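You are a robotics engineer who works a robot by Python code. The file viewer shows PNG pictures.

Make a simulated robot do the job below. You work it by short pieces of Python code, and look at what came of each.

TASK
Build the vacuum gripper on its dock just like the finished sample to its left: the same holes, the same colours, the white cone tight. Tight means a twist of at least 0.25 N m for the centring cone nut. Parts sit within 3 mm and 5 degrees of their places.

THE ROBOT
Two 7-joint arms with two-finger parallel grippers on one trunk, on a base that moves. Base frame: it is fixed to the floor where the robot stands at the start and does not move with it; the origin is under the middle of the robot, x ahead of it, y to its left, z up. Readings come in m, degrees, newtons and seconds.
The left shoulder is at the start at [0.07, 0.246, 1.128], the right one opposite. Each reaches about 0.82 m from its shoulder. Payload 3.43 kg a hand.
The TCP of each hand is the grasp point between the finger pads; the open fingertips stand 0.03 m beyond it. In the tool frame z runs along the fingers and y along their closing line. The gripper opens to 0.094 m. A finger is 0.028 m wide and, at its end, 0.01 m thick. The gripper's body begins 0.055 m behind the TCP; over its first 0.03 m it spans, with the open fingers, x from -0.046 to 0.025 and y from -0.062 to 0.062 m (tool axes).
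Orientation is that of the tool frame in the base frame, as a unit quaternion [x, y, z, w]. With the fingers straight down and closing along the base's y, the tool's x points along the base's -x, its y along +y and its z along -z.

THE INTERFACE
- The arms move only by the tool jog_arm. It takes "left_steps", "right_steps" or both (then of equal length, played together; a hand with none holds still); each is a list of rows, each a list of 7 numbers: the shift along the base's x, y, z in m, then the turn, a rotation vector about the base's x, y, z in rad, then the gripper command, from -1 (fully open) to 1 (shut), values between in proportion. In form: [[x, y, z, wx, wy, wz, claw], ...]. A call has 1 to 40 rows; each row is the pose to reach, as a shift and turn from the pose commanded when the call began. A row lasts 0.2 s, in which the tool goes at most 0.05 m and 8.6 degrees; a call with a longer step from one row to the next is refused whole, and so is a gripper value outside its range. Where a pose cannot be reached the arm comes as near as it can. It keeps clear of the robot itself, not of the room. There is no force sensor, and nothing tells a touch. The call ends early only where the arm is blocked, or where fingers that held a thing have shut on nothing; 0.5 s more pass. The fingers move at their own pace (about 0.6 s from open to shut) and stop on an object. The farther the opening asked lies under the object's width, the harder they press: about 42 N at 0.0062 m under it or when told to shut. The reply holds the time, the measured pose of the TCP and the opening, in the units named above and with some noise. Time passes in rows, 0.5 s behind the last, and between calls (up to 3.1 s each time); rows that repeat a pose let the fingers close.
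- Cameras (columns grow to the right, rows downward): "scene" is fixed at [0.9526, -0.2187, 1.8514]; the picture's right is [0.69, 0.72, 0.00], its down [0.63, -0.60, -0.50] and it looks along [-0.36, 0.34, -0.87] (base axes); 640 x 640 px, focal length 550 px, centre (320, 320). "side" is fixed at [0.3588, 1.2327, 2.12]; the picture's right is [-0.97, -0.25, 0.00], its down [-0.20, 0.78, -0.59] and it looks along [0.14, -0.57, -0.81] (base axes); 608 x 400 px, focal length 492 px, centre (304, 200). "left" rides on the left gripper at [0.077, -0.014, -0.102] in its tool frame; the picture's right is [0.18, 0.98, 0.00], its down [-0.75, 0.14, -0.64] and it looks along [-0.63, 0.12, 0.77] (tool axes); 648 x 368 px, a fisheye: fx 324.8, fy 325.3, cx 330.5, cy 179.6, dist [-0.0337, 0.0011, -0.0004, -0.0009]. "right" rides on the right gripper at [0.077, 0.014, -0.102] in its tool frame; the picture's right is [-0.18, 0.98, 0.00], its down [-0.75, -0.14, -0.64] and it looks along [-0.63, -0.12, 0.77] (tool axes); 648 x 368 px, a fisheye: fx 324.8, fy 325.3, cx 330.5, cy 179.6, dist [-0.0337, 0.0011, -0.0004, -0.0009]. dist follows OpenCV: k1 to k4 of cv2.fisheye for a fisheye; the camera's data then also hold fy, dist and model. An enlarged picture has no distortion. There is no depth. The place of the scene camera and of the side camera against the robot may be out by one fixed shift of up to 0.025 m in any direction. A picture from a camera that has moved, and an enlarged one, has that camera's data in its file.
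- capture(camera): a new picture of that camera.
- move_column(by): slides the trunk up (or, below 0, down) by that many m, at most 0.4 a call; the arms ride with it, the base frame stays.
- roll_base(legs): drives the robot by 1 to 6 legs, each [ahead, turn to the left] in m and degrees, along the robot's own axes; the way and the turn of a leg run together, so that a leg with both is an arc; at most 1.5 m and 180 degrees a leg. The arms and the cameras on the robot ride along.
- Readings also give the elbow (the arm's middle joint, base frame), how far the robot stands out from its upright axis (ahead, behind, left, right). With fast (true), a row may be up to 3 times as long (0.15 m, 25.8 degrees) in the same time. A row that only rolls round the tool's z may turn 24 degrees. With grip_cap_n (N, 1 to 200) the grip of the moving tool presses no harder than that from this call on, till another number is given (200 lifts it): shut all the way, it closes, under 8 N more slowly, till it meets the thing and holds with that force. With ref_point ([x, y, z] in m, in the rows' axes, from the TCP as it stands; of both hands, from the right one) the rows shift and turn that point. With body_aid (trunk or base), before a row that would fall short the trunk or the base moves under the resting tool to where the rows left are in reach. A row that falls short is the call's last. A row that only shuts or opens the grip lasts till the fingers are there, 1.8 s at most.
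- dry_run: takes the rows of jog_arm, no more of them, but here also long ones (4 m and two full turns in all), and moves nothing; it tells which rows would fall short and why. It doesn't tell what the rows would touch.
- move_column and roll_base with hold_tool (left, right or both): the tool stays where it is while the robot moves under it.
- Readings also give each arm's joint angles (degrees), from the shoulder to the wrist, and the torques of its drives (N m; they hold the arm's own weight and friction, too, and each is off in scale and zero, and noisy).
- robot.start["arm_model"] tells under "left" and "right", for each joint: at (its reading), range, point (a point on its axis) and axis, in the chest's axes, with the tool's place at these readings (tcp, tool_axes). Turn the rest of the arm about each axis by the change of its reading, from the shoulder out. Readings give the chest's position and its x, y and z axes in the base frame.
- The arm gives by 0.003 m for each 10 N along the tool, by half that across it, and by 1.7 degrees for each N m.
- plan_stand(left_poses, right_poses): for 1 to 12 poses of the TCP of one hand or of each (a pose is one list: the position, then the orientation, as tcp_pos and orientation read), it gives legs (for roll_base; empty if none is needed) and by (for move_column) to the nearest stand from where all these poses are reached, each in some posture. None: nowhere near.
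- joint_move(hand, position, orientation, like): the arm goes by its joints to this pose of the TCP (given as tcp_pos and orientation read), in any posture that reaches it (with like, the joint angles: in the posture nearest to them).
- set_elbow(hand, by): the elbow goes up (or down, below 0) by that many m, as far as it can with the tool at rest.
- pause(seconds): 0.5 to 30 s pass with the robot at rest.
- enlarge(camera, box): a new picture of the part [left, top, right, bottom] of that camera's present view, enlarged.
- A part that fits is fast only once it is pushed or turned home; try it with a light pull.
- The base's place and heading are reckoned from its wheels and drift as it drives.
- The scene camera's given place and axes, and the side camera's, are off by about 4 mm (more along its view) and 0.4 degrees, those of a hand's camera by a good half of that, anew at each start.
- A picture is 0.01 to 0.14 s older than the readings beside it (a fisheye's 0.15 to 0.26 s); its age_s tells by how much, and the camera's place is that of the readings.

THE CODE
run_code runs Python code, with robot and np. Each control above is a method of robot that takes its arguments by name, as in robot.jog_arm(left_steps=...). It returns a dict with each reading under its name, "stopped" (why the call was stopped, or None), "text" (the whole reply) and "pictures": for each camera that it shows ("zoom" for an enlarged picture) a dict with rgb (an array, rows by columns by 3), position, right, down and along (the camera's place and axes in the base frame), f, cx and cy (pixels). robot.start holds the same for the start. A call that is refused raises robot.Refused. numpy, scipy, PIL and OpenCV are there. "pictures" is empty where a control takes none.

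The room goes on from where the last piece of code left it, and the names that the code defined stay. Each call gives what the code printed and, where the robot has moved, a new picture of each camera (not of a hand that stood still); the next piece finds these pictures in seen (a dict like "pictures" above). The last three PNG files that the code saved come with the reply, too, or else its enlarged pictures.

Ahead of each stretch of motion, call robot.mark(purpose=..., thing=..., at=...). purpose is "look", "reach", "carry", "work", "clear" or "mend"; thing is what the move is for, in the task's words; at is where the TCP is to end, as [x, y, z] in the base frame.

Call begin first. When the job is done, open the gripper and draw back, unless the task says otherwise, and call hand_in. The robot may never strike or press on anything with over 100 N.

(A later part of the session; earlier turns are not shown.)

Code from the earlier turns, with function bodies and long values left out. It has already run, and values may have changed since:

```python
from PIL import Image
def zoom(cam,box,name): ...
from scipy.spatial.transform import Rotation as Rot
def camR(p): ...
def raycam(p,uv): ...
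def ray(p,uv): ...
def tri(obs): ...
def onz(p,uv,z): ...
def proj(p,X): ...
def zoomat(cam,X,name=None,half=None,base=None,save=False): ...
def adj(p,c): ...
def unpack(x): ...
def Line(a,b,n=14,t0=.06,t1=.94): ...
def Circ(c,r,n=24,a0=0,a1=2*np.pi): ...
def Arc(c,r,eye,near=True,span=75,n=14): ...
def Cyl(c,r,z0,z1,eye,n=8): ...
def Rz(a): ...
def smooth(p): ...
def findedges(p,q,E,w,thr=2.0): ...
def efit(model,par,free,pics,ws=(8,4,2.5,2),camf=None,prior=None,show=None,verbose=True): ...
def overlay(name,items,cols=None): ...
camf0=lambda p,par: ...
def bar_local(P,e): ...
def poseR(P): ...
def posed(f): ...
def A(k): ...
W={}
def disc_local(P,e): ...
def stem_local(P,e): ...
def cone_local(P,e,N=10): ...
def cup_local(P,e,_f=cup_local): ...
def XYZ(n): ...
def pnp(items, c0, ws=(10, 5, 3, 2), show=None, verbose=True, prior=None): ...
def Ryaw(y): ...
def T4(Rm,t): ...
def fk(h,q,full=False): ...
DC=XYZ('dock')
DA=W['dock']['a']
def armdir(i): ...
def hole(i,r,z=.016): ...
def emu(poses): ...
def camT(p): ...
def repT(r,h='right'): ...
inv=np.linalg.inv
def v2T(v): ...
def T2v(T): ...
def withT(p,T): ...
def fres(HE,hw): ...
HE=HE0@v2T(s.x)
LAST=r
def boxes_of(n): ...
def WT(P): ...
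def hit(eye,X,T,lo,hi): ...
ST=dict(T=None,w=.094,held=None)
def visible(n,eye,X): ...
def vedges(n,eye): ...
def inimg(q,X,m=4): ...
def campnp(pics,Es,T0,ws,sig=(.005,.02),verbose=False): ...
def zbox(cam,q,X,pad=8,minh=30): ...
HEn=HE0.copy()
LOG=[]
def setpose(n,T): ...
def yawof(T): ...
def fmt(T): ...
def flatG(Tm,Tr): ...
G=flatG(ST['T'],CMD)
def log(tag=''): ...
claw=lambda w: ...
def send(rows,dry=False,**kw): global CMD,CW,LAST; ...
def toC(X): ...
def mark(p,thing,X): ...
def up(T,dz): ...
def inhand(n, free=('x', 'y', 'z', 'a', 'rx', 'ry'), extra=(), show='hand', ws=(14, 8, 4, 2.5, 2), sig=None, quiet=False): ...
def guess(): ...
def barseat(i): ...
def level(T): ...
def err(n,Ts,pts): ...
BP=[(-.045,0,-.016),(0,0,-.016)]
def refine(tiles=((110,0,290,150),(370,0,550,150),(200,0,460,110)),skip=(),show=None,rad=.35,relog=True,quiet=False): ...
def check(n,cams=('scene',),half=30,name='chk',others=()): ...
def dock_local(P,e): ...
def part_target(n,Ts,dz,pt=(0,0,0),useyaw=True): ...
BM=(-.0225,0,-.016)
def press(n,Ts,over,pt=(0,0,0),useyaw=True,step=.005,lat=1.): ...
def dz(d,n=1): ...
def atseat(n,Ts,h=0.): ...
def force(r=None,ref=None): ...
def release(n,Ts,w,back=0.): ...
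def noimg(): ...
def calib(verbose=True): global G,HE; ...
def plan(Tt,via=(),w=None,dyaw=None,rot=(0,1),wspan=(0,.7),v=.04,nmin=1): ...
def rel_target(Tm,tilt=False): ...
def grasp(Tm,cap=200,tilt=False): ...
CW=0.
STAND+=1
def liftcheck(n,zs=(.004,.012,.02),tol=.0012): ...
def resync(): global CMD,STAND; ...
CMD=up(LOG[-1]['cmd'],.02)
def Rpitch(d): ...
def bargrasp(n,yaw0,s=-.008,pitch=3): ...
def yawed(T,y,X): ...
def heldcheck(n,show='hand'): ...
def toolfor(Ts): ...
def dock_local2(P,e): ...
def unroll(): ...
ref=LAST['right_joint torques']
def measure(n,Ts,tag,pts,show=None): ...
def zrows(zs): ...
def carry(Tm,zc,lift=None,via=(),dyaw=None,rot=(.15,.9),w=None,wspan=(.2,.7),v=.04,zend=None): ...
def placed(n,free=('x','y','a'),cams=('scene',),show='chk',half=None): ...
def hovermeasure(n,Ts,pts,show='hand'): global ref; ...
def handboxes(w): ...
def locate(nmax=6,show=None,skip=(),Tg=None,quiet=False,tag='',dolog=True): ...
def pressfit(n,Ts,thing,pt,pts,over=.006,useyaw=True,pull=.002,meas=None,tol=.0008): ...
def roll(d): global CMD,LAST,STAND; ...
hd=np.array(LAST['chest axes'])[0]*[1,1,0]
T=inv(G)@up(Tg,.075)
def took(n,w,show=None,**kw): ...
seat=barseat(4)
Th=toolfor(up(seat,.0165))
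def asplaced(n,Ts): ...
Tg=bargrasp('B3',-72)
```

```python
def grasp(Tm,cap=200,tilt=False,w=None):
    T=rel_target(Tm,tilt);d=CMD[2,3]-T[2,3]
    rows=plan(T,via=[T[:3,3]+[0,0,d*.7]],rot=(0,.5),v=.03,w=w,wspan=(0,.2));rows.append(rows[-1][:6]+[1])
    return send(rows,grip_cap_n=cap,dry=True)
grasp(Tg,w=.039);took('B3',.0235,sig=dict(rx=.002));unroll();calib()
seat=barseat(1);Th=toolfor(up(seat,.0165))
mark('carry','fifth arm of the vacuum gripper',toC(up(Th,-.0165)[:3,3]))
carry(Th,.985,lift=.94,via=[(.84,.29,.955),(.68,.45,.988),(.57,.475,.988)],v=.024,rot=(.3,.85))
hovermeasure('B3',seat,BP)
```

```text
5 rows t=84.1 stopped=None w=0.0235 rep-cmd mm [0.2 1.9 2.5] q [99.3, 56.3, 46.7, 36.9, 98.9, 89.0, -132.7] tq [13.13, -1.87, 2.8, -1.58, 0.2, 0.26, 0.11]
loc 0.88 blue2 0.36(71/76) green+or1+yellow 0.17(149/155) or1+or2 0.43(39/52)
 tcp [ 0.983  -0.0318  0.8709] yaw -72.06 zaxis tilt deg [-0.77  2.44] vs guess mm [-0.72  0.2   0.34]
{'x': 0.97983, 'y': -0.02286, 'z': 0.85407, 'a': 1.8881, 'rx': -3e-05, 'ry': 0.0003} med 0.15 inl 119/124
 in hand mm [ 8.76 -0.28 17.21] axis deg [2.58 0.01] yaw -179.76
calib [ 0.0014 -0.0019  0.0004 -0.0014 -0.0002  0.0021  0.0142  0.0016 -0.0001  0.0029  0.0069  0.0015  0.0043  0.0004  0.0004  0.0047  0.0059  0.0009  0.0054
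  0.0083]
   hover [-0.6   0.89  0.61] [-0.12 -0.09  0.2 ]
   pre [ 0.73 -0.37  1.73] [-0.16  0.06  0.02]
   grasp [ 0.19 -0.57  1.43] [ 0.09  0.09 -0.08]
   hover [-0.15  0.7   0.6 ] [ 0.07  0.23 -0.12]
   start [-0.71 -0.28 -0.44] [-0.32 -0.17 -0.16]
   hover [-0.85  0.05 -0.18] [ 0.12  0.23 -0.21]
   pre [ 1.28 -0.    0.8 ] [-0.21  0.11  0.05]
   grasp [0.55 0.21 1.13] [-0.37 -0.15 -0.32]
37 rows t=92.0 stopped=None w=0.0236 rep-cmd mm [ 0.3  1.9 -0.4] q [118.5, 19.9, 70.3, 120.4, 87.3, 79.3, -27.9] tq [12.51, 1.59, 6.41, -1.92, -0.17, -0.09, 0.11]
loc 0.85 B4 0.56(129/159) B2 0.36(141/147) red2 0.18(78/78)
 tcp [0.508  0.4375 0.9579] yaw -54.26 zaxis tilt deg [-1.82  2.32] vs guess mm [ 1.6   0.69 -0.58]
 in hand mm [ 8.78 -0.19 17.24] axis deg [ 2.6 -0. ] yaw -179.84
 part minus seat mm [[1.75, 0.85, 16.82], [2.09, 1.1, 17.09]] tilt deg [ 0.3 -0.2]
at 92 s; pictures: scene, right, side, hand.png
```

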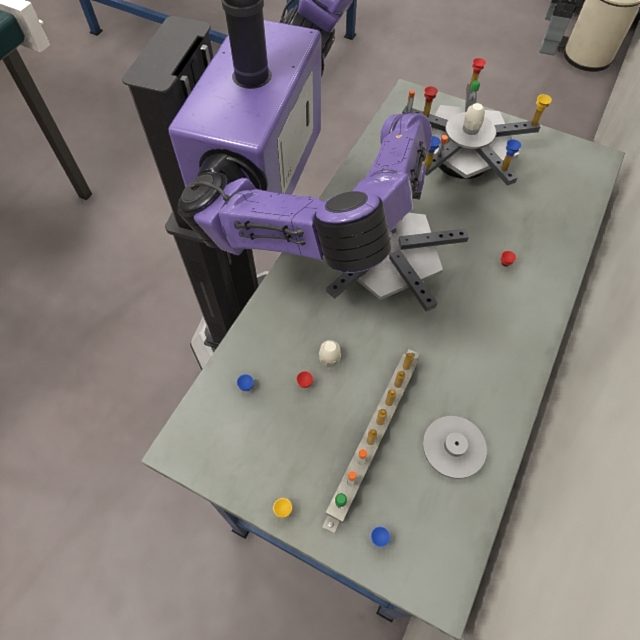

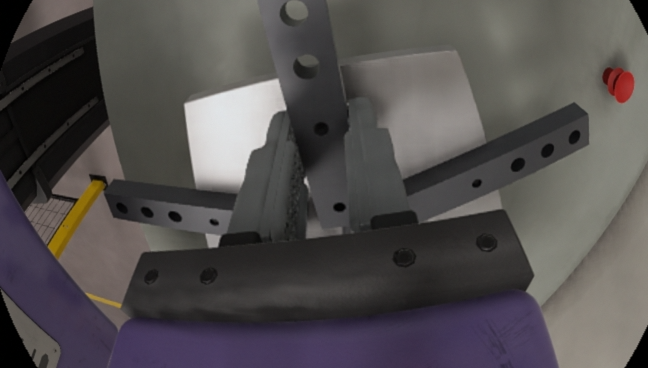

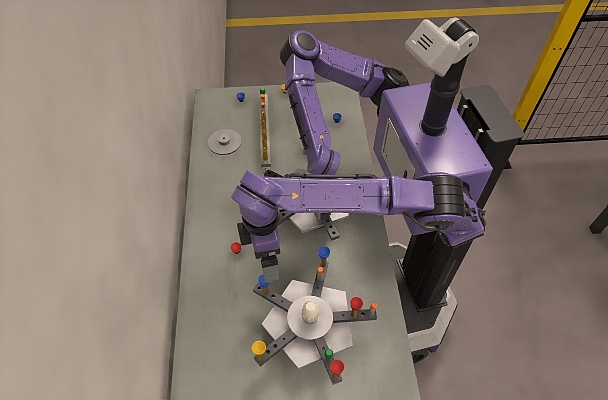

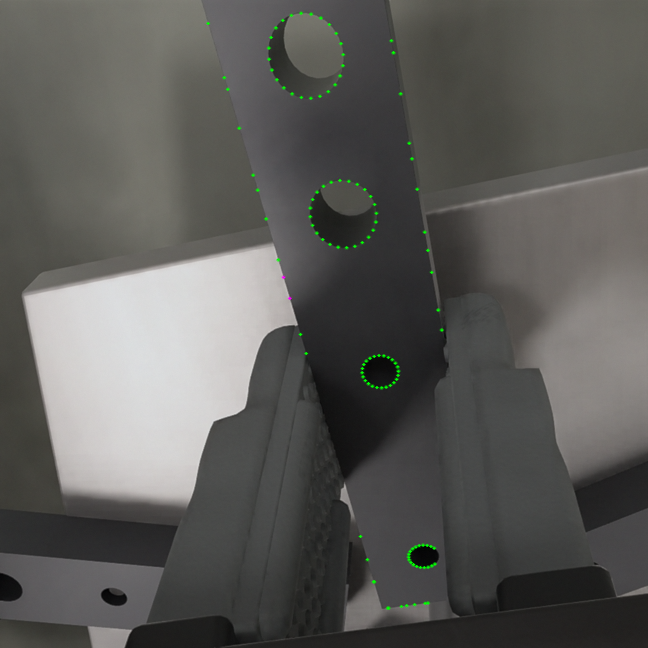

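```python
def press(n,Ts,over,pt=(0,0,0),useyaw=True,step=.005):
    T=part_target(n,Ts,-over,pt,useyaw);d=(T-CMD)[:3,3];rv=Rot.from_matrix(T[:3,:3]@CMD[:3,:3].T).as_rotvec()
    z0=[-.0008,-.002] if np.hypot(d[0],d[1])>.0009 else [-.0015]
    k=max(2,int(np.ceil((z0[-1]-d[2])/step)));zs=np.r_[z0,np.linspace(z0[-1],d[2],k+1)[1:]]
    return send([[d[0],d[1],z,*rv,claw(CW)] for z in zs])
pressfit('B3',seat,'fifth arm of the vacuum gripper',BM,BP)
```

```text
7 rows t=93.7 stopped=None w=0.0235 rep-cmd mm [0.7 1.6 5.7] q [117.1, 19.0, 68.9, 120.6, 85.7, 77.7, -26.9] tq [6.66, -1.81, 2.41, 1.0, 0.52, -0.24, 0.14]
loc 0.83 B4 0.40(143/145) B2 0.41(122/137)
 tcp [0.5057 0.4362 0.9416] yaw -53.42 zaxis tilt deg [-1.69  2.39] vs guess mm [-0.17 -0.3   0.48]
 in hand mm [ 8.79 -0.18 17.19] axis deg [ 2.56 -0.  ] yaw -179.85
 part minus seat mm [[-0.01, -0.06, 0.54], [-0.19, -0.19, 0.82]] tilt deg [ 0.16 -0.33]
 force [ -5.2   1.7 -18.1]
Traceback (most recent call last):
  File "code51", line 7, in <module>
    pressfit('B3',seat,'fifth arm of the vacuum gripper',BM,BP)
    ~~~~~~~~^^^^^^^^^^^^^^^^^^^^^^^^^^^^^^^^^^^^^^^^^^^^^^^^^^^
  File "code46", line 6, in pressfit
    assert W[n]['z']-Ts[2,3]<tol,'not seated'
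           ^^^^^^^^^^^^^^^^^^^^^
AssertionError: not seated
at 94 s; pictures: scene, right, side, hand.png
```

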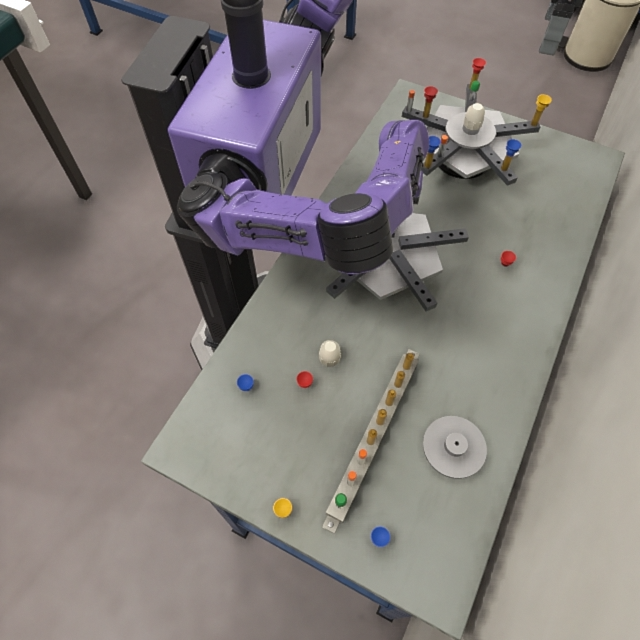

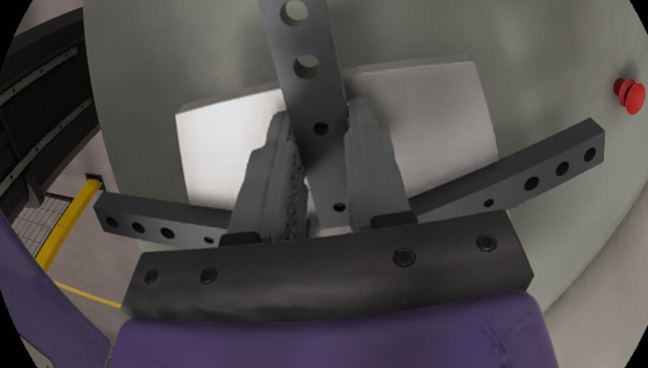

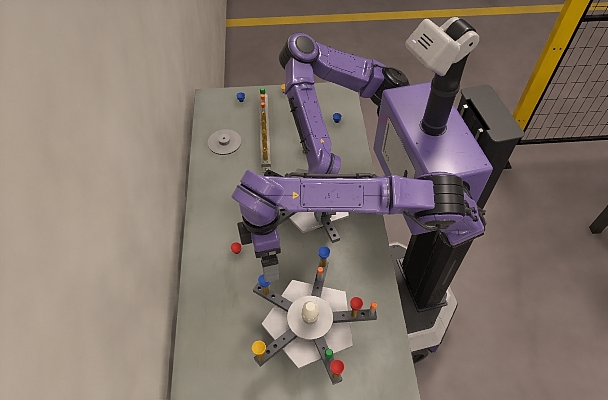

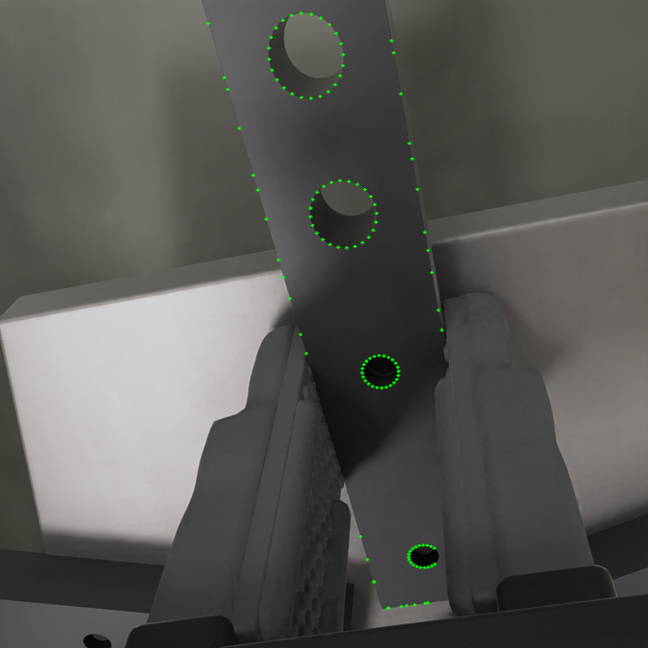

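```python
z0=ST['T'][2,3];zrows([-.0015,-.002,.005,.0082,.0082]);measure('B3',seat,'pull',BP);print((ST['T'][2,3]-z0)*1000)
# height check against the plate itself
Tc=ST['Tc'];pp=[robot.enlarge(camera='right',box=b)['pictures']['zoom'] for b in([160,80,280,210],[380,50,510,180],[290,100,370,220])]
PL=lambda P,e,p:np.concatenate([Line(*[DC+Rz(DA+(2*i+s)*np.pi/5)@[P['R'],0,P['z']] for s in(-1,1)],60) for i in(0,2)])
for p in pp:p['_v']=visible('dock',Tc[:3,3],PL(dict(R=.1241,z=0),0,0)[:,0])
r=efit(lambda P,e,p:(PL(P,e,p)+P['s']*np.cross([0,0,1],armdir(1)))[p['_v']],dict(R=.12408,z=0.,s=0.),['z','s'],[withT(p,Tc) for p in pp[:2]],ws=(8,4,2),show='m1')
```

```text
5 rows t=94.7 stopped=None w=0.0236 rep-cmd mm [ 0.6  1.7 -2.5] q [117.2, 19.2, 69.1, 120.8, 85.7, 77.7, -26.8] tq [11.95, 1.6, 6.84, -0.79, 0.32, -0.18, 0.09]
loc 0.85 B4 0.41(143/145) B2 0.43(122/137)
 tcp [0.5057 0.4362 0.9415] yaw -53.41 zaxis tilt deg [-1.7   2.37] vs guess mm [-0.14 -0.28  0.52]
 in hand mm [ 8.8  -0.17 17.18] axis deg [ 2.55 -0.  ] yaw -179.85
 part minus seat mm [[-0.01, -0.05, 0.55], [-0.2, -0.19, 0.83]] tilt deg [ 0.17 -0.32]
 force [-2.2 -1.4  1. ]
-0.002953398810068286
{'z': 0.00114, 's': -0.0004} med 0.38 inl 41/45
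at 95 s; pictures: scene, side, m1.png
```

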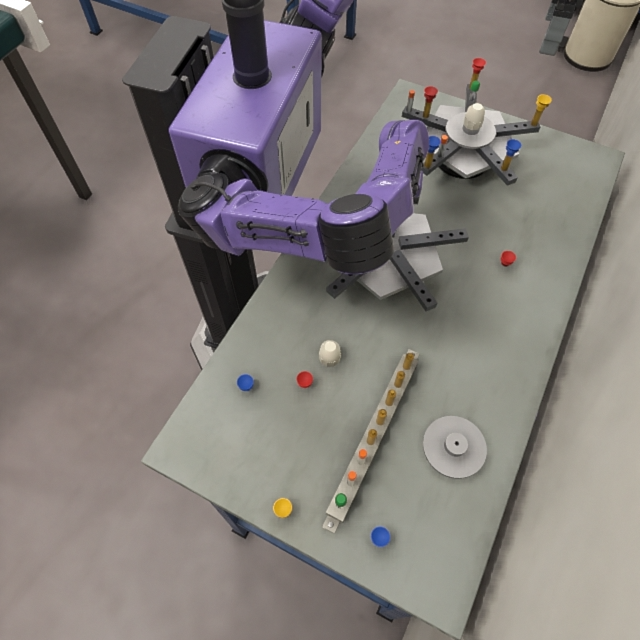

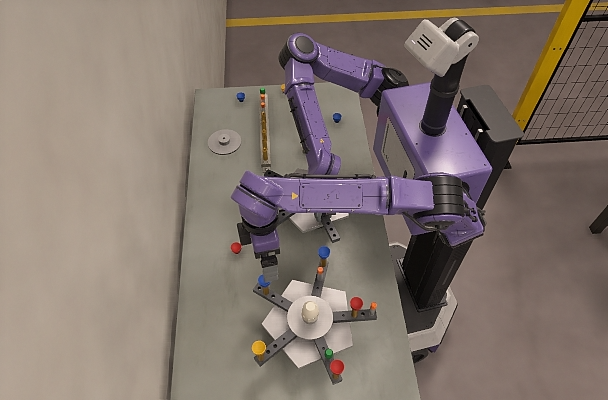

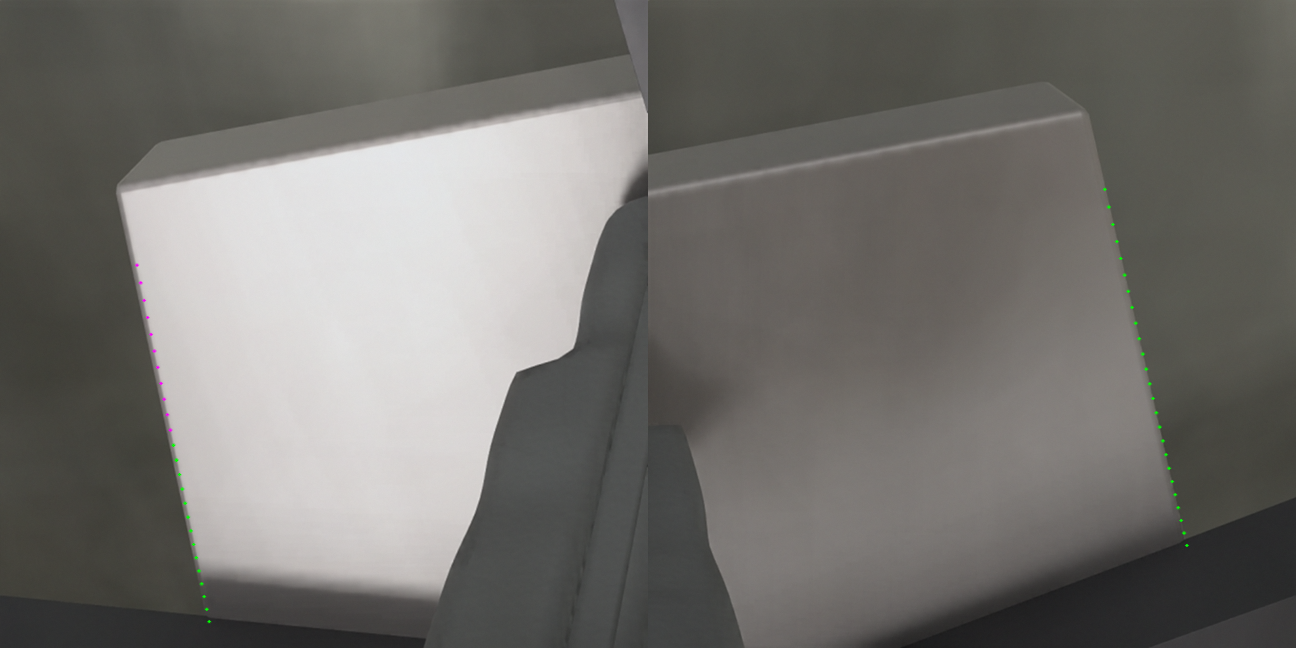

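```python
mark('clear','fifth arm of the vacuum gripper',CMD[:3,3]);release('B3',asplaced('B3',seat),.044,-.002)
calib(False)
def roundgrasp(n,yaw,tipz,pitch=3,cz=.007):
    # tipz: fingertip height above the part's origin; the pad point cz above the tips lies on the part's axis
    Rm=Ryaw(yaw)@Rpitch(pitch);return T4(Rm,XYZ(n)+[0,0,tipz+cz]-Rm[:,2]*(.03-cz))
Tg=roundgrasp('disc',-62,.0076)
mark('reach','clamp disc',toC(Tg[:3,3]))
carry(up(Tg,.03),.985,lift=1.03,via=[(.62,.40,1.025)],w=.06)
locate(tag='pre');print(fmt(up(Tg,.03)))
r=placed('B3');W['B3'].update({k:r[k] for k in'xya'});print(XYZ('B3')-seat[:3,3])
grasp(Tg);took('disc',.0395,show='hand',sig=dict(rx=.003,ry=.003),free=('x','y','z','rx','ry'))
```

```text
2 rows t=95.4 stopped=None w=0.0435 rep-cmd mm [0.1 2.  1.1] q [117.1, 19.2, 69.0, 120.8, 85.7, 77.7, -26.8] tq [11.64, 1.69, 5.34, -0.86, 0.2, 0.19, 0.07]
19 rows t=99.9 stopped=None w=0.0597 rep-cmd mm [-1.2  0.   1.1] q [113.6, 55.4, 48.1, 74.8, 87.3, 85.8, -103.8] tq [16.19, -3.18, 6.33, -1.62, -0.08, 0.03, 0.11]
loc 0.86 disc 0.23(127/149) red1+st2+st3+st4 0.24(214/234) st1+st2 0.14(91/97)
 tcp [0.9154 0.1672 0.9043] yaw -62.08 zaxis tilt deg [-1.26  2.47] vs guess mm [-1.6  -0.63  0.33]
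[0.9164 0.1679 0.9056] yaw -62.00 zaxis tilt deg [-1.41  2.65]
{'x': 0.49969, 'y': 0.444, 'a': 2.21157} med 0.49 inl 200/206
 off seat mm [np.float64(-0.22), np.float64(0.03), np.float64(-0.45)]
[-0.0003 -0.0001  0.    ]
5 rows t=102.0 stopped=None w=0.0384 rep-cmd mm [-0.3  2.2  3.8] q [109.5, 54.2, 48.7, 73.0, 88.5, 82.1, -102.9] tq [12.61, -3.21, 4.71, -1.04, 0.28, 0.24, 0.05]
loc 0.86 st1+st2+st3 0.15(169/190) red1+st3+st4 0.18(74/79)
 tcp [0.9167 0.1684 0.8769] yaw -62.10 zaxis tilt deg [-1.16  2.35] vs guess mm [0.25 0.46 2.54]
{'x': 0.91601, 'y': 0.16933, 'z': 0.83793, 'rx': -0.00012, 'ry': -0.00023} med 0.19 inl 112/115
 in hand mm [-0.66 -0.2  38.96] axis deg [2.63 0.06] yaw 61.52
at 102 s; pictures: scene, right, side, chk.png, hand.png
```

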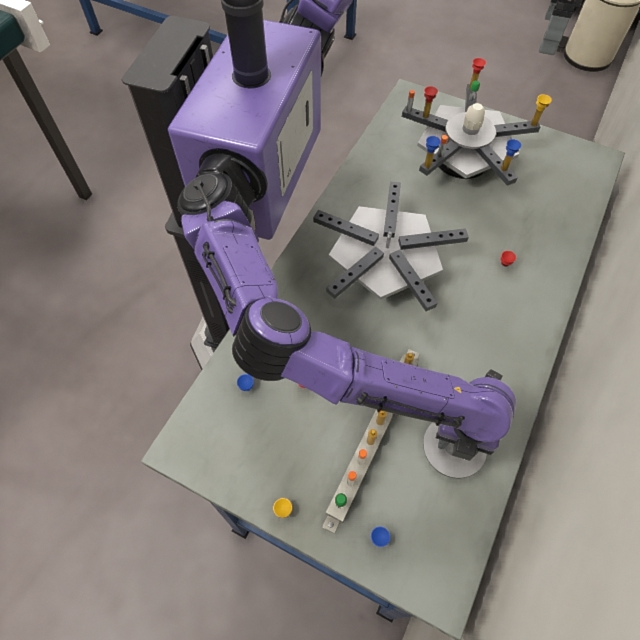

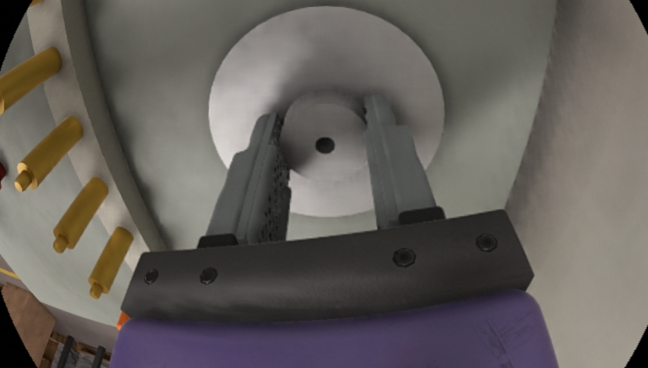

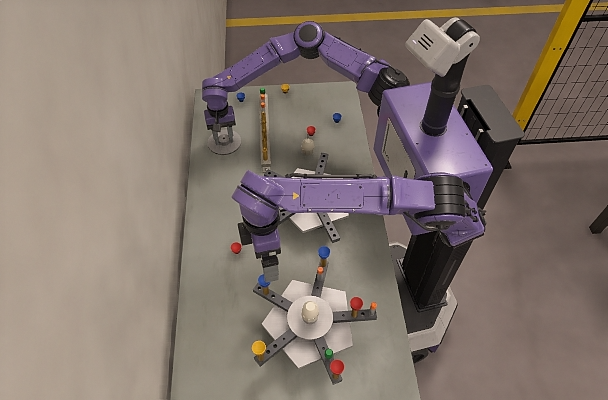

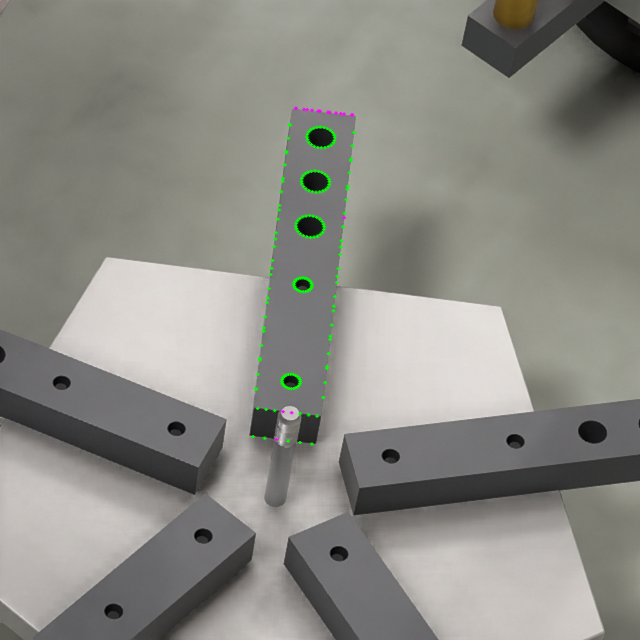

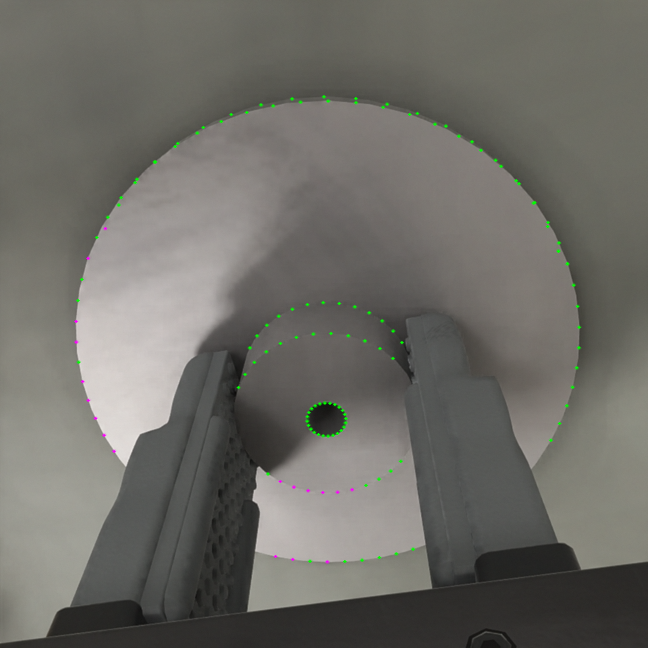

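```python
r=placed('B3',free=('x','y','z','a','ry'),cams=('scene','side'),show=None);r=placed('B1',free=('x','y','z','a','ry'),cams=('scene','side'),show=None)
unroll();calib(False)
def toolround(X,yaw):
    # tool pose with the held round part upright at X
    z=ST['rel'][:3,2];Rm=Ryaw(yaw)@Rpitch(np.degrees(np.arctan2(z[0],-z[2])))
    return T4(Rm,X-Rm@ST['rel'][:3,3])
RF=('x','y','z','rx','ry')
def hoverround(n,Ts,pts=((0,0,0),),show='hand',sig=None):
    global ref
    locate(tag='hover',nmax=7);ST['rel']=inhand(n,free=RF,sig=sig,show=show,quiet=True);err(n,T4(Rz(W[n]['a']),Ts[:3,3]),pts);ref=LAST['right_joint torques']
seat=T4(np.eye(3),DC+[0,0,.016]);Th=toolround(DC+[0,0,.0515],-56);print(fmt(Th))
mark('carry','clamp disc',toC(toolround(seat[:3,3],-56)[:3,3]))
carry(Th,1.018,lift=.935,via=[(.81,.31,.975),(.66,.365,1.018)],v=.022)
hoverround('disc',seat)
```

```text
{'x': 0.49959, 'y': 0.4442, 'z': 0.92379, 'a': 2.21144, 'ry': 0.00483} med 0.23 inl 361/378
 off seat mm [np.float64(-0.09), np.float64(0.2), np.float64(-0.22), np.float64(-0.12), np.float64(4.83)]
{'x': 0.55113, 'y': 0.29081, 'z': 0.9237, 'a': -1.56733, 'ry': 0.00381} med 0.20 inl 365/381
 off seat mm [np.float64(-0.15), np.float64(0.17), np.float64(-0.31), np.float64(-1.64), np.float64(3.81)]
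[0.5513 0.3749 0.9985] yaw -56.00 zaxis tilt deg [-1.5   2.22]
26 rows t=107.7 stopped=None w=0.0384 rep-cmd mm [0.8 0.6 0.4] q [126.2, 36.7, 68.1, 128.0, 89.6, 85.4, -38.2] tq [11.82, 0.5, 6.13, -2.44, -0.16, -0.07, 0.11]
loc 0.87 B2 0.46(136/153) B4 0.41(117/141) B5 0.56(47/52)
 tcp [0.5524 0.374  0.9987] yaw -55.97 zaxis tilt deg [-1.34  2.08] vs guess mm [ 1.29 -0.78 -0.94]
 in hand mm [-0.65 -0.21 38.99] axis deg [2.67 0.09] yaw 61.51
 part minus seat mm [[1.23, -0.91, 35.67]] tilt deg [-0.08  0.18]
at 108 s; pictures: scene, right, side, hand.png
```

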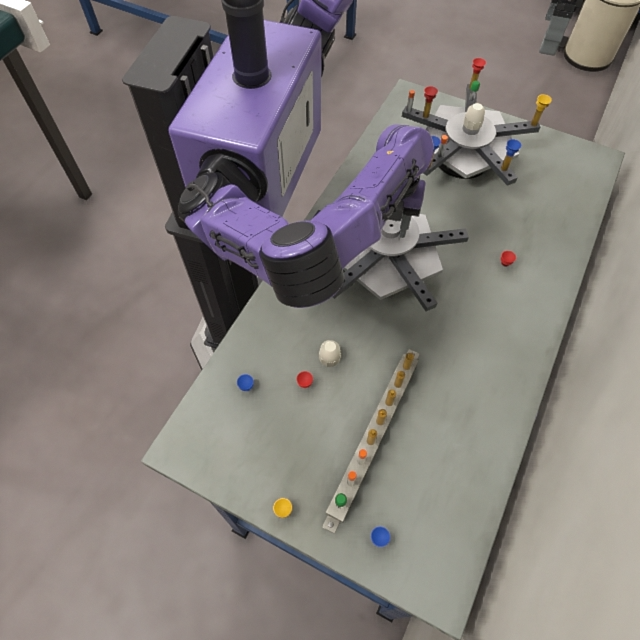

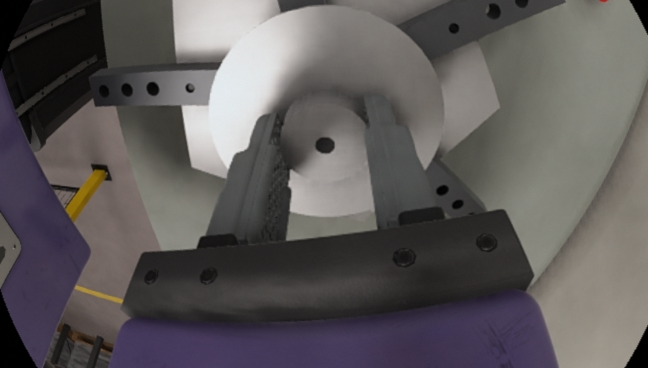

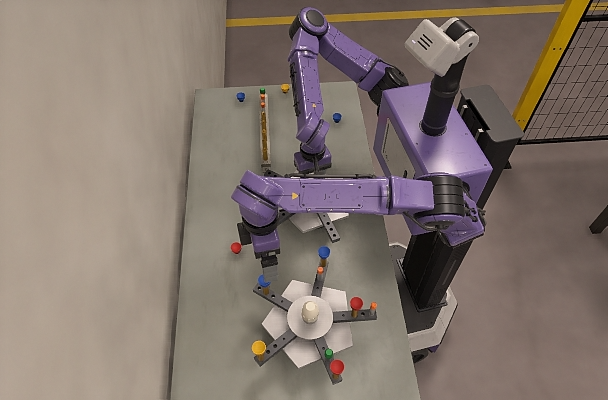

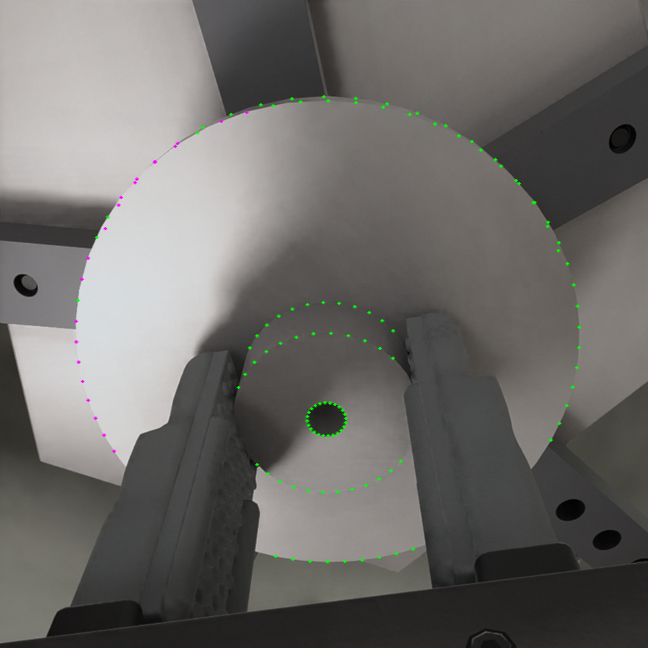

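```python
for n in('B1','B2','B3','B4','B5'):W[n].update(z=.92378,ry=.004,x=W[n]['x']-.0001,y=W[n]['y']+.00017)
def measround(n,Ts,tag,pts=((0,0,0),),show=None,sig=None):
    T=guess();T[2,3]=LAST['right_tcp_pos'][2]+.0003;T[:2,3]+=(Ts-T@ST['rel'])[:2,3]
    locate(tag=tag,Tg=T);ST['rel']=inhand(n,free=RF,sig=sig,show=show,quiet=True);err(n,T4(Rz(W[n]['a']),Ts[:3,3]),pts);print(' force',force(ref=ref).round(1))
LOG.pop();hoverround('disc',seat,show=None)
press('disc',up(seat,.026),0,useyaw=False,step=.004);measround('disc',up(seat,.026),'pressed')
assert W['disc']['z']<seat[2,3]+.0285
mark('work','clamp disc',toC(toolround(seat[:3,3],-56)[:3,3]))
zrows([-.006,-.013,-.02,-.026,-.031]);measround('disc',seat,'pressed',show='hand')
```

```text
loc 0.89 B2 0.29(143/153) B4 0.33(130/141) B5 0.46(51/52)
 tcp [0.5523 0.3742 0.9982] yaw -55.96 zaxis tilt deg [-1.32  2.09] vs guess mm [ 1.15 -0.64 -1.36]
 in hand mm [-0.64 -0.21 38.97] axis deg [2.67 0.06] yaw 61.51
 part minus seat mm [[1.1, -0.76, 35.26]] tilt deg [-0.13  0.16]
4 rows t=108.9 stopped=None w=0.0384 rep-cmd mm [1.2 1.2 0.4] q [125.2, 36.1, 67.5, 128.2, 88.7, 84.0, -37.0] tq [12.02, -0.02, 6.27, -2.5, -0.13, -0.11, 0.11]
loc 0.91 B2 0.30(145/153) B4 0.40(129/140) B5 0.24(26/32)
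 tcp [0.5513 0.3755 0.9883] yaw -55.98 zaxis tilt deg [-1.39  2.08] vs guess mm [0.13 0.54 0.4 ]
 in hand mm [-0.73 -0.22 38.99] axis deg [2.99 0.15] yaw 61.51
 part minus seat mm [[0.12, 0.44, -0.69]] tilt deg [-0.16  0.49]
 force [-0.6  0.9 -0. ]
5 rows t=110.2 stopped=None w=0.0388 rep-cmd mm [1.1 0.1 6.6] q [122.6, 35.2, 65.3, 128.7, 85.8, 80.9, -34.4] tq [8.1, -1.51, 3.33, 0.85, 0.53, -0.39, 0.17]
loc 0.95 B4 0.36(127/140) B2 0.27(147/155)
 tcp [0.5511 0.3751 0.9627] yaw -55.93 zaxis tilt deg [-1.41  2.25] vs guess mm [-0.1   0.06 -0.35]
 in hand mm [-0.58 -0.2  38.89] axis deg [ 2.37 -0.03] yaw 61.5
 part minus seat mm [[-0.17, 0.31, -0.14]] tilt deg [ 0.06 -0.31]
 force [ -5.1   0.2 -11.2]
at 110 s; pictures: scene, right, side, hand.png
```

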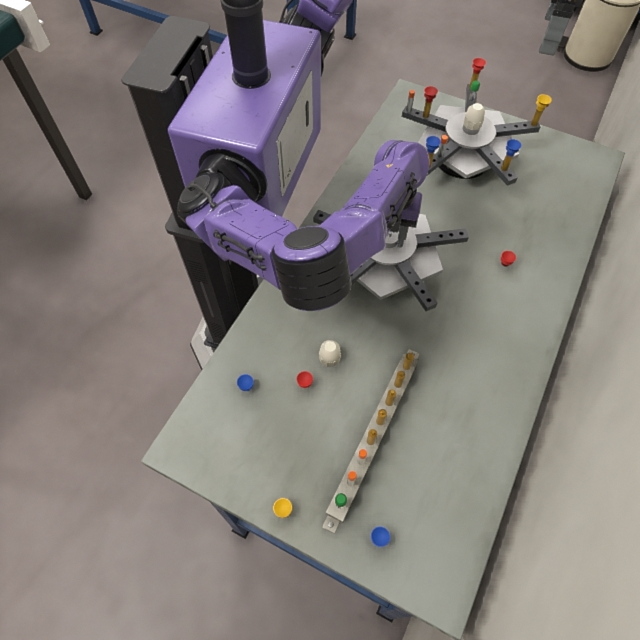

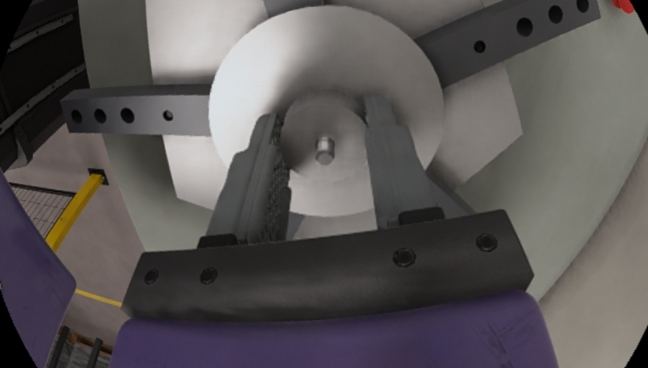

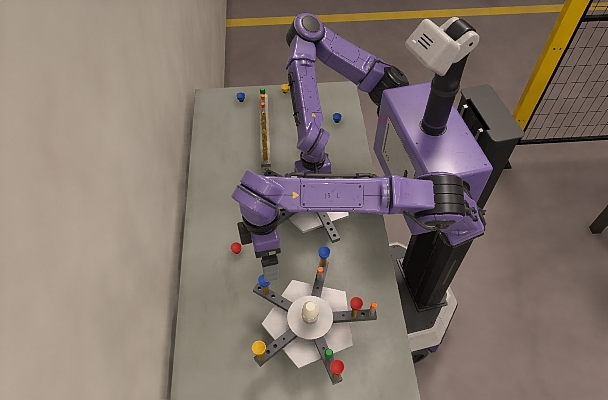

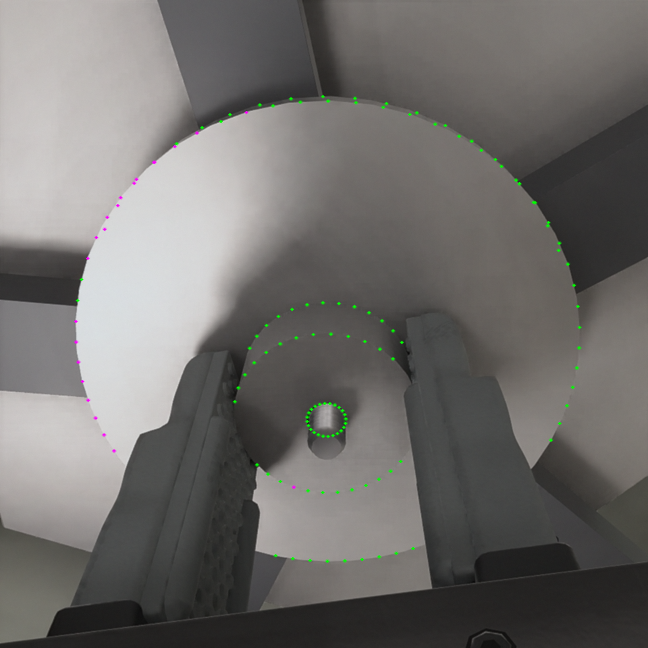

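```python
p=zbox('right',withT(ST['raw'],ST['Tc']),(DC+[0,0,.043])[None],minh=22);Image.fromarray(p['rgb']).save('thread.png');print(proj(withT(p,ST['Tc']),np.array([DC+[0,0,.04],DC+[0,0,.045]])+Rz(np.radians(124))@[.004,0,0]))
mark('clear','clamp disc',CMD[:3,3]);release('disc',T4(np.eye(3),seat[:3,3]+[-.0001,.0002,-.0001]),.062,.005)
calib()
hd=np.array(LAST['chest axes'])[0]*[1,1,0]
Tg=roundgrasp('cone',np.degrees(W['cone']['a'])-90-36,.006,pitch=0)
mark('reach','white centring cone nut',toC(Tg[:3,3]))
T=inv(G)@up(Tg,.075);T[:3,3]+=hd*.115;print(T[:3,3])
send(plan(T,via=[CMD[:3,3]+[0,0,.075],toC((.64,.28,1.025)),T[:3,3]+[0,0,.04]],rot=(.2,1),w=.064),dry=True)
roll(-.115)
locate(Tg=G@CMD,tag='start');calib(False);print(fmt(Tg))
```

```text
[[314.0541 245.1133]
 [312.0545 291.8751]]
2 rows t=111.0 stopped=None w=0.0623 rep-cmd mm [-1.   2.7  0.5] q [122.7, 35.0, 65.4, 128.8, 85.9, 80.9, -34.3] tq [10.24, 0.26, 5.08, -0.68, 0.07, 0.08, 0.11]
calib [ 0.0014 -0.002   0.0004 -0.002  -0.0002  0.0023  0.0142  0.0018 -0.0001  0.0029  0.0069  0.0015  0.0042  0.0005  0.0003  0.0047  0.006   0.0015  0.0059
  0.0057]
   start [-1.83 -0.06 -0.63] [-0.29 -0.17 -0.01]
   hover [-1.77 -0.29 -0.37] [ 0.13  0.26 -0.06]
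   pre [1.36 0.56 0.61] [-0.18  0.12  0.2 ]
   grasp [0.63 0.76 0.95] [-0.34 -0.14 -0.17]
   hover [1.   0.21 0.37] [ 0.22  0.32 -0.36]
   pre [-0.7  -0.44 -1.41] [-0.13 -0.12 -0.05]
   grasp [-0.45  0.02  1.13] [-0.25 -0.22 -0.15]
   hover [ 0.71 -0.59 -0.23] [-0.11 -0.17  0.03]
[0.7244 0.1814 0.9472]
12 rows t=113.9 stopped=None w=0.0625 rep-cmd mm [-1.9  0.4  0.3] q [138.8, 75.2, 39.5, 124.1, 67.7, 98.0, -114.1] tq [9.83, -5.54, 6.43, -0.2, -0.14, 0.04, 0.11]
None [ 0.2112  0.2704 27.8   ] [0.1163, 0.2163, 28.3] [0.1151, 0.2155, 1.1272] [0.6252, 0.1302, 0.9466]
[0.6296 0.1278 0.9472] yaw -24.51 zaxis tilt deg [-0.  0.]
loc 0.80 cone 0.16(81/112) st5 0.19(86/92) blue1 0.18(77/78)
 tcp [0.6249 0.1341 0.9475] yaw -24.22 zaxis tilt deg [ 0.23 -0.05] vs guess mm [-6.64  0.25 -1.51]
[0.6248 0.1333 0.874 ] yaw -24.25 zaxis tilt deg [0. 0.]
at 116 s; pictures: scene, right, left, side, thread.png
```

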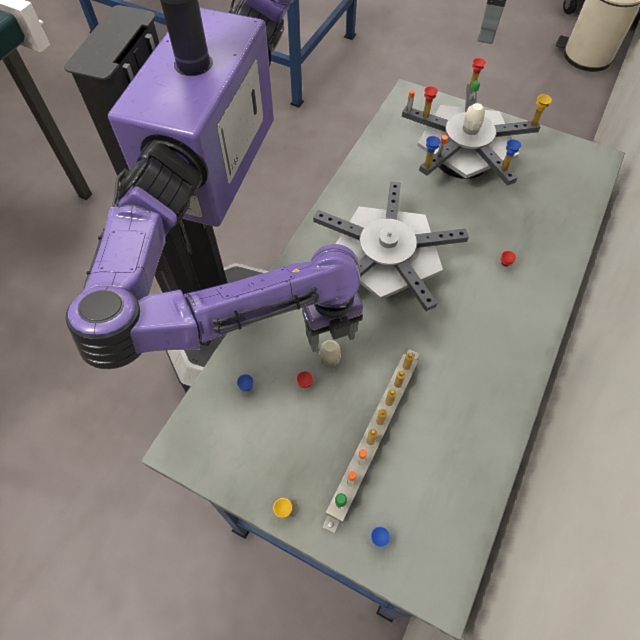

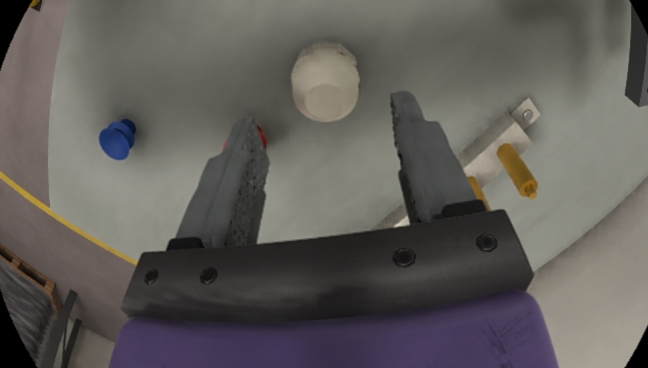

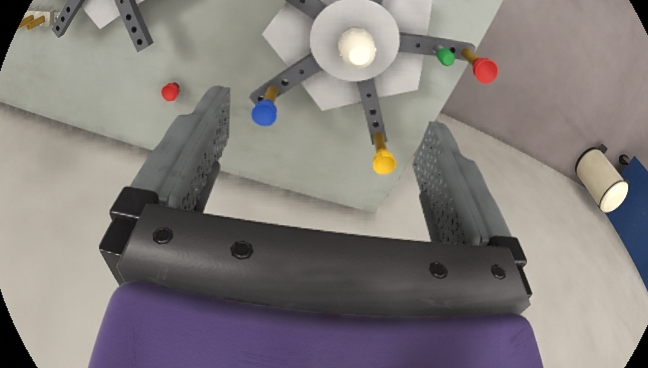

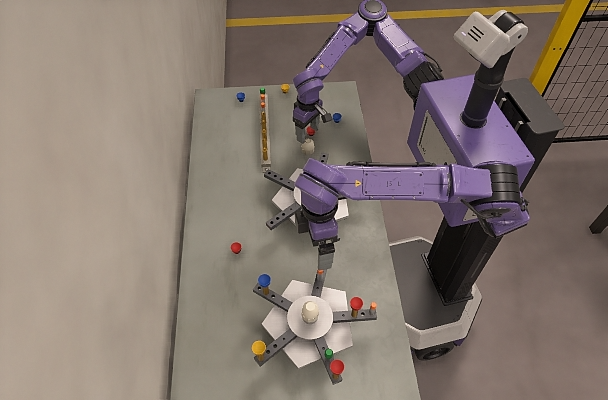

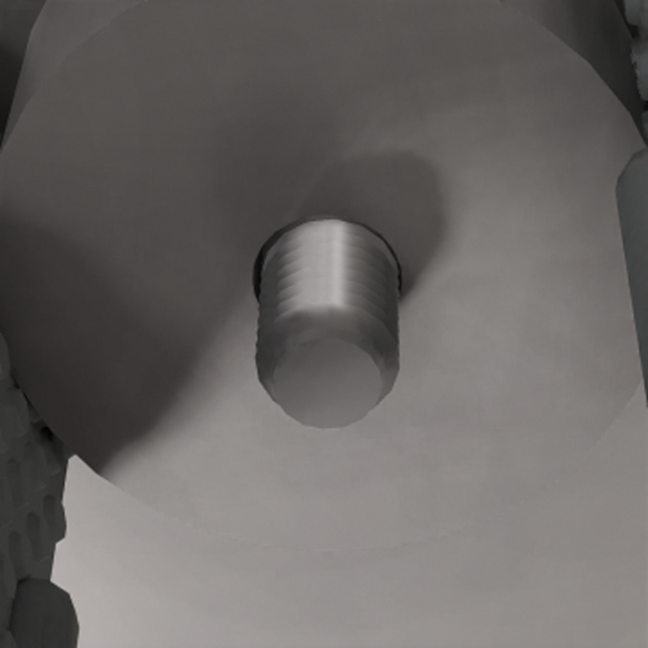

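```python
grasp(Tg,w=.058);took('cone',.0412,show=None,sig=dict(rx=.003,ry=.003));calib(False)
seat=T4(np.eye(3),DC+[0,0,.038])
def toolnut(X,yaw):
    Rm=Ryaw(yaw);return T4(Rm,X-Rm@ST['rel'][:3,3])
def tryplan(Tm,**kw):
    T=inv(G)@Tm;rows=plan(T,via=[np.r_[CMD[:2,3],.955],toC((.615,.25,1.0)),np.r_[T[:2,3],1.02]],rot=(.15,.85),v=.022)
    return rows,robot.dry_run(right_steps=[[float(a) for a in r] for r in rows])['text']
for y in(40,50,55,60,65,70): print(y,tryplan(toolnut(DC+[0,0,.0515],y))[1][:110])
noimg()
```

```text
7 rows t=118.2 stopped=None w=0.0407 rep-cmd mm [-4.9  2.6 -0.1] q [128.4, 73.0, 36.7, 122.6, 66.0, 84.1, -107.0] tq [9.97, -5.32, 6.48, 0.05, -0.1, 0.04, 0.07]
loc 0.97 blue1 0.09(77/78) st5 0.08(20/21)
 tcp [0.626  0.1336 0.8729] yaw -24.28 zaxis tilt deg [-0.02 -0.08] vs guess mm [1.21 0.28 0.18]
{'x': 0.62501, 'y': 0.13383, 'z': 0.83807, 'a': 1.77811, 'rx': 0.00185, 'ry': -0.00276} med 0.13 inl 95/99
 in hand mm [ 1.06 -0.14 34.78] axis deg [-0.19 -0.14] yaw 126.16
40 every row is in reach
50 every row is in reach
55 every row is in reach
60 right hand would fall short: row 15, 16 (row 15: joint 7 at its end (1 is at the shoulder); short by 0.014 m a
65 right hand would fall short: row 14, 15, 16, 17, 18, 19 (row 14: joint 7 at its end (1 is at the shoulder); sh
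70 right hand would fall short: row 14, 15, 16, 17, 18, 19, 20 (row 14: joint 7 at its end (1 is at the shoulder)
at 118 s; pictures: scene, right, side, none.png
```

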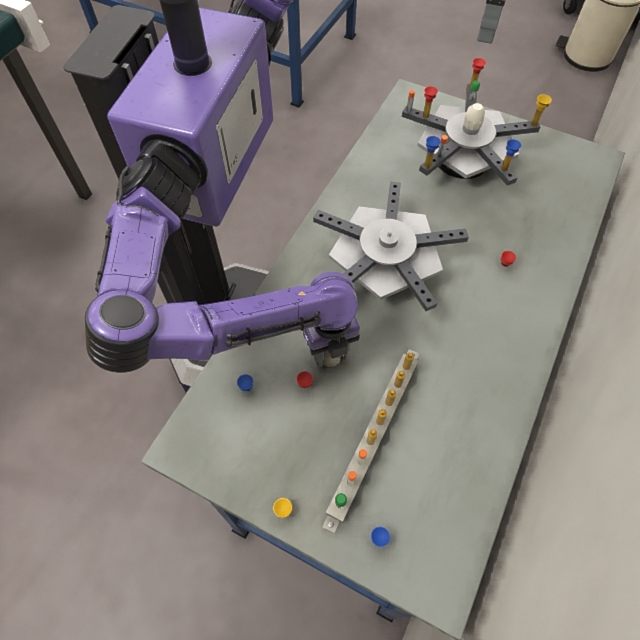

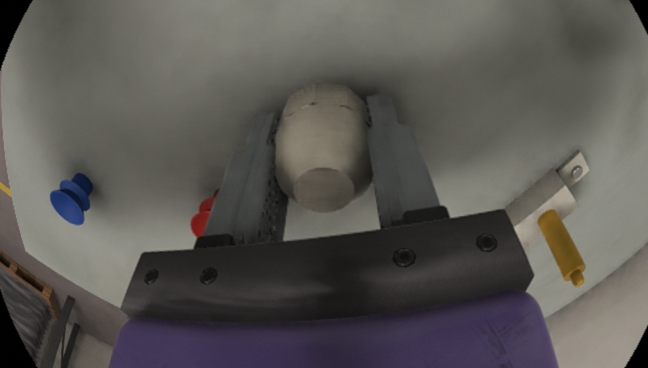

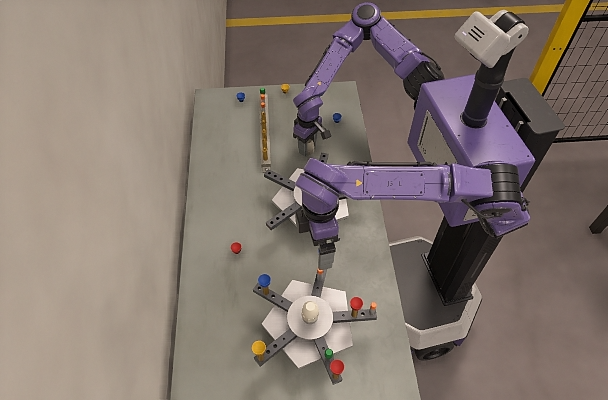

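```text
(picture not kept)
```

```python
def rebase():
    global CMD
    L=[l for l in LOG if l['stand']==STAND];d=np.mean([(l['rep']-l['cmd'])[:2,3] for l in L]+[(l['Crep']@inv(HEn)-l['cmd'])[:2,3] for l in L],0)
    for l in L:l['cmd'][:2,3]+=d
    CMD[:2,3]+=d;calib(False)
rebase()
mark('carry','white centring cone nut',toC(toolnut(DC+[0,0,.046],54)[:3,3]))
rows,t=tryplan(toolnut(DC+[0,0,.0515],54));send(rows,dry=True)
locate(tag='hover',nmax=7);ST['rel']=inhand('cone',sig=dict(rx=.005,ry=.005));err('cone',seat,[(0,0,0)]);ref=LAST['right_joint torques']
```

```text
19 rows t=122.6 stopped=None w=0.0407 rep-cmd mm [-1.7  0.9 -0.3] q [123.4, 27.0, 62.3, 104.2, 91.5, 87.1, -164.9] tq [14.81, 0.39, 6.36, -2.94, -0.11, 0.01, 0.1]
loc 0.88 B1+B2+B3+B5+disc 0.59(78/143) B3 0.15(151/151) B5 0.35(104/116) B1 0.42(28/33) sb1+sr1 0.13(94/97) st3+st4+st5 0.17(212/227)
 tcp [0.5501 0.376  0.9942] yaw 53.80 zaxis tilt deg [-0.11  0.3 ] vs guess mm [-1.49 -0.75  0.88]
{'x': 0.54955, 'y': 0.37525, 'z': 0.95935, 'a': 3.1416, 'rx': -0.00283, 'ry': -0.00536} med 0.11 inl 90/93
 in hand mm [ 1.09 -0.18 34.84] axis deg [-0.23 -0.08] yaw 126.2
 part minus seat mm [[-0.93, -0.48, 13.34]] tilt deg [ 0.31 -0.16]
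at 123 s; pictures: scene, right, side, hand.png
```

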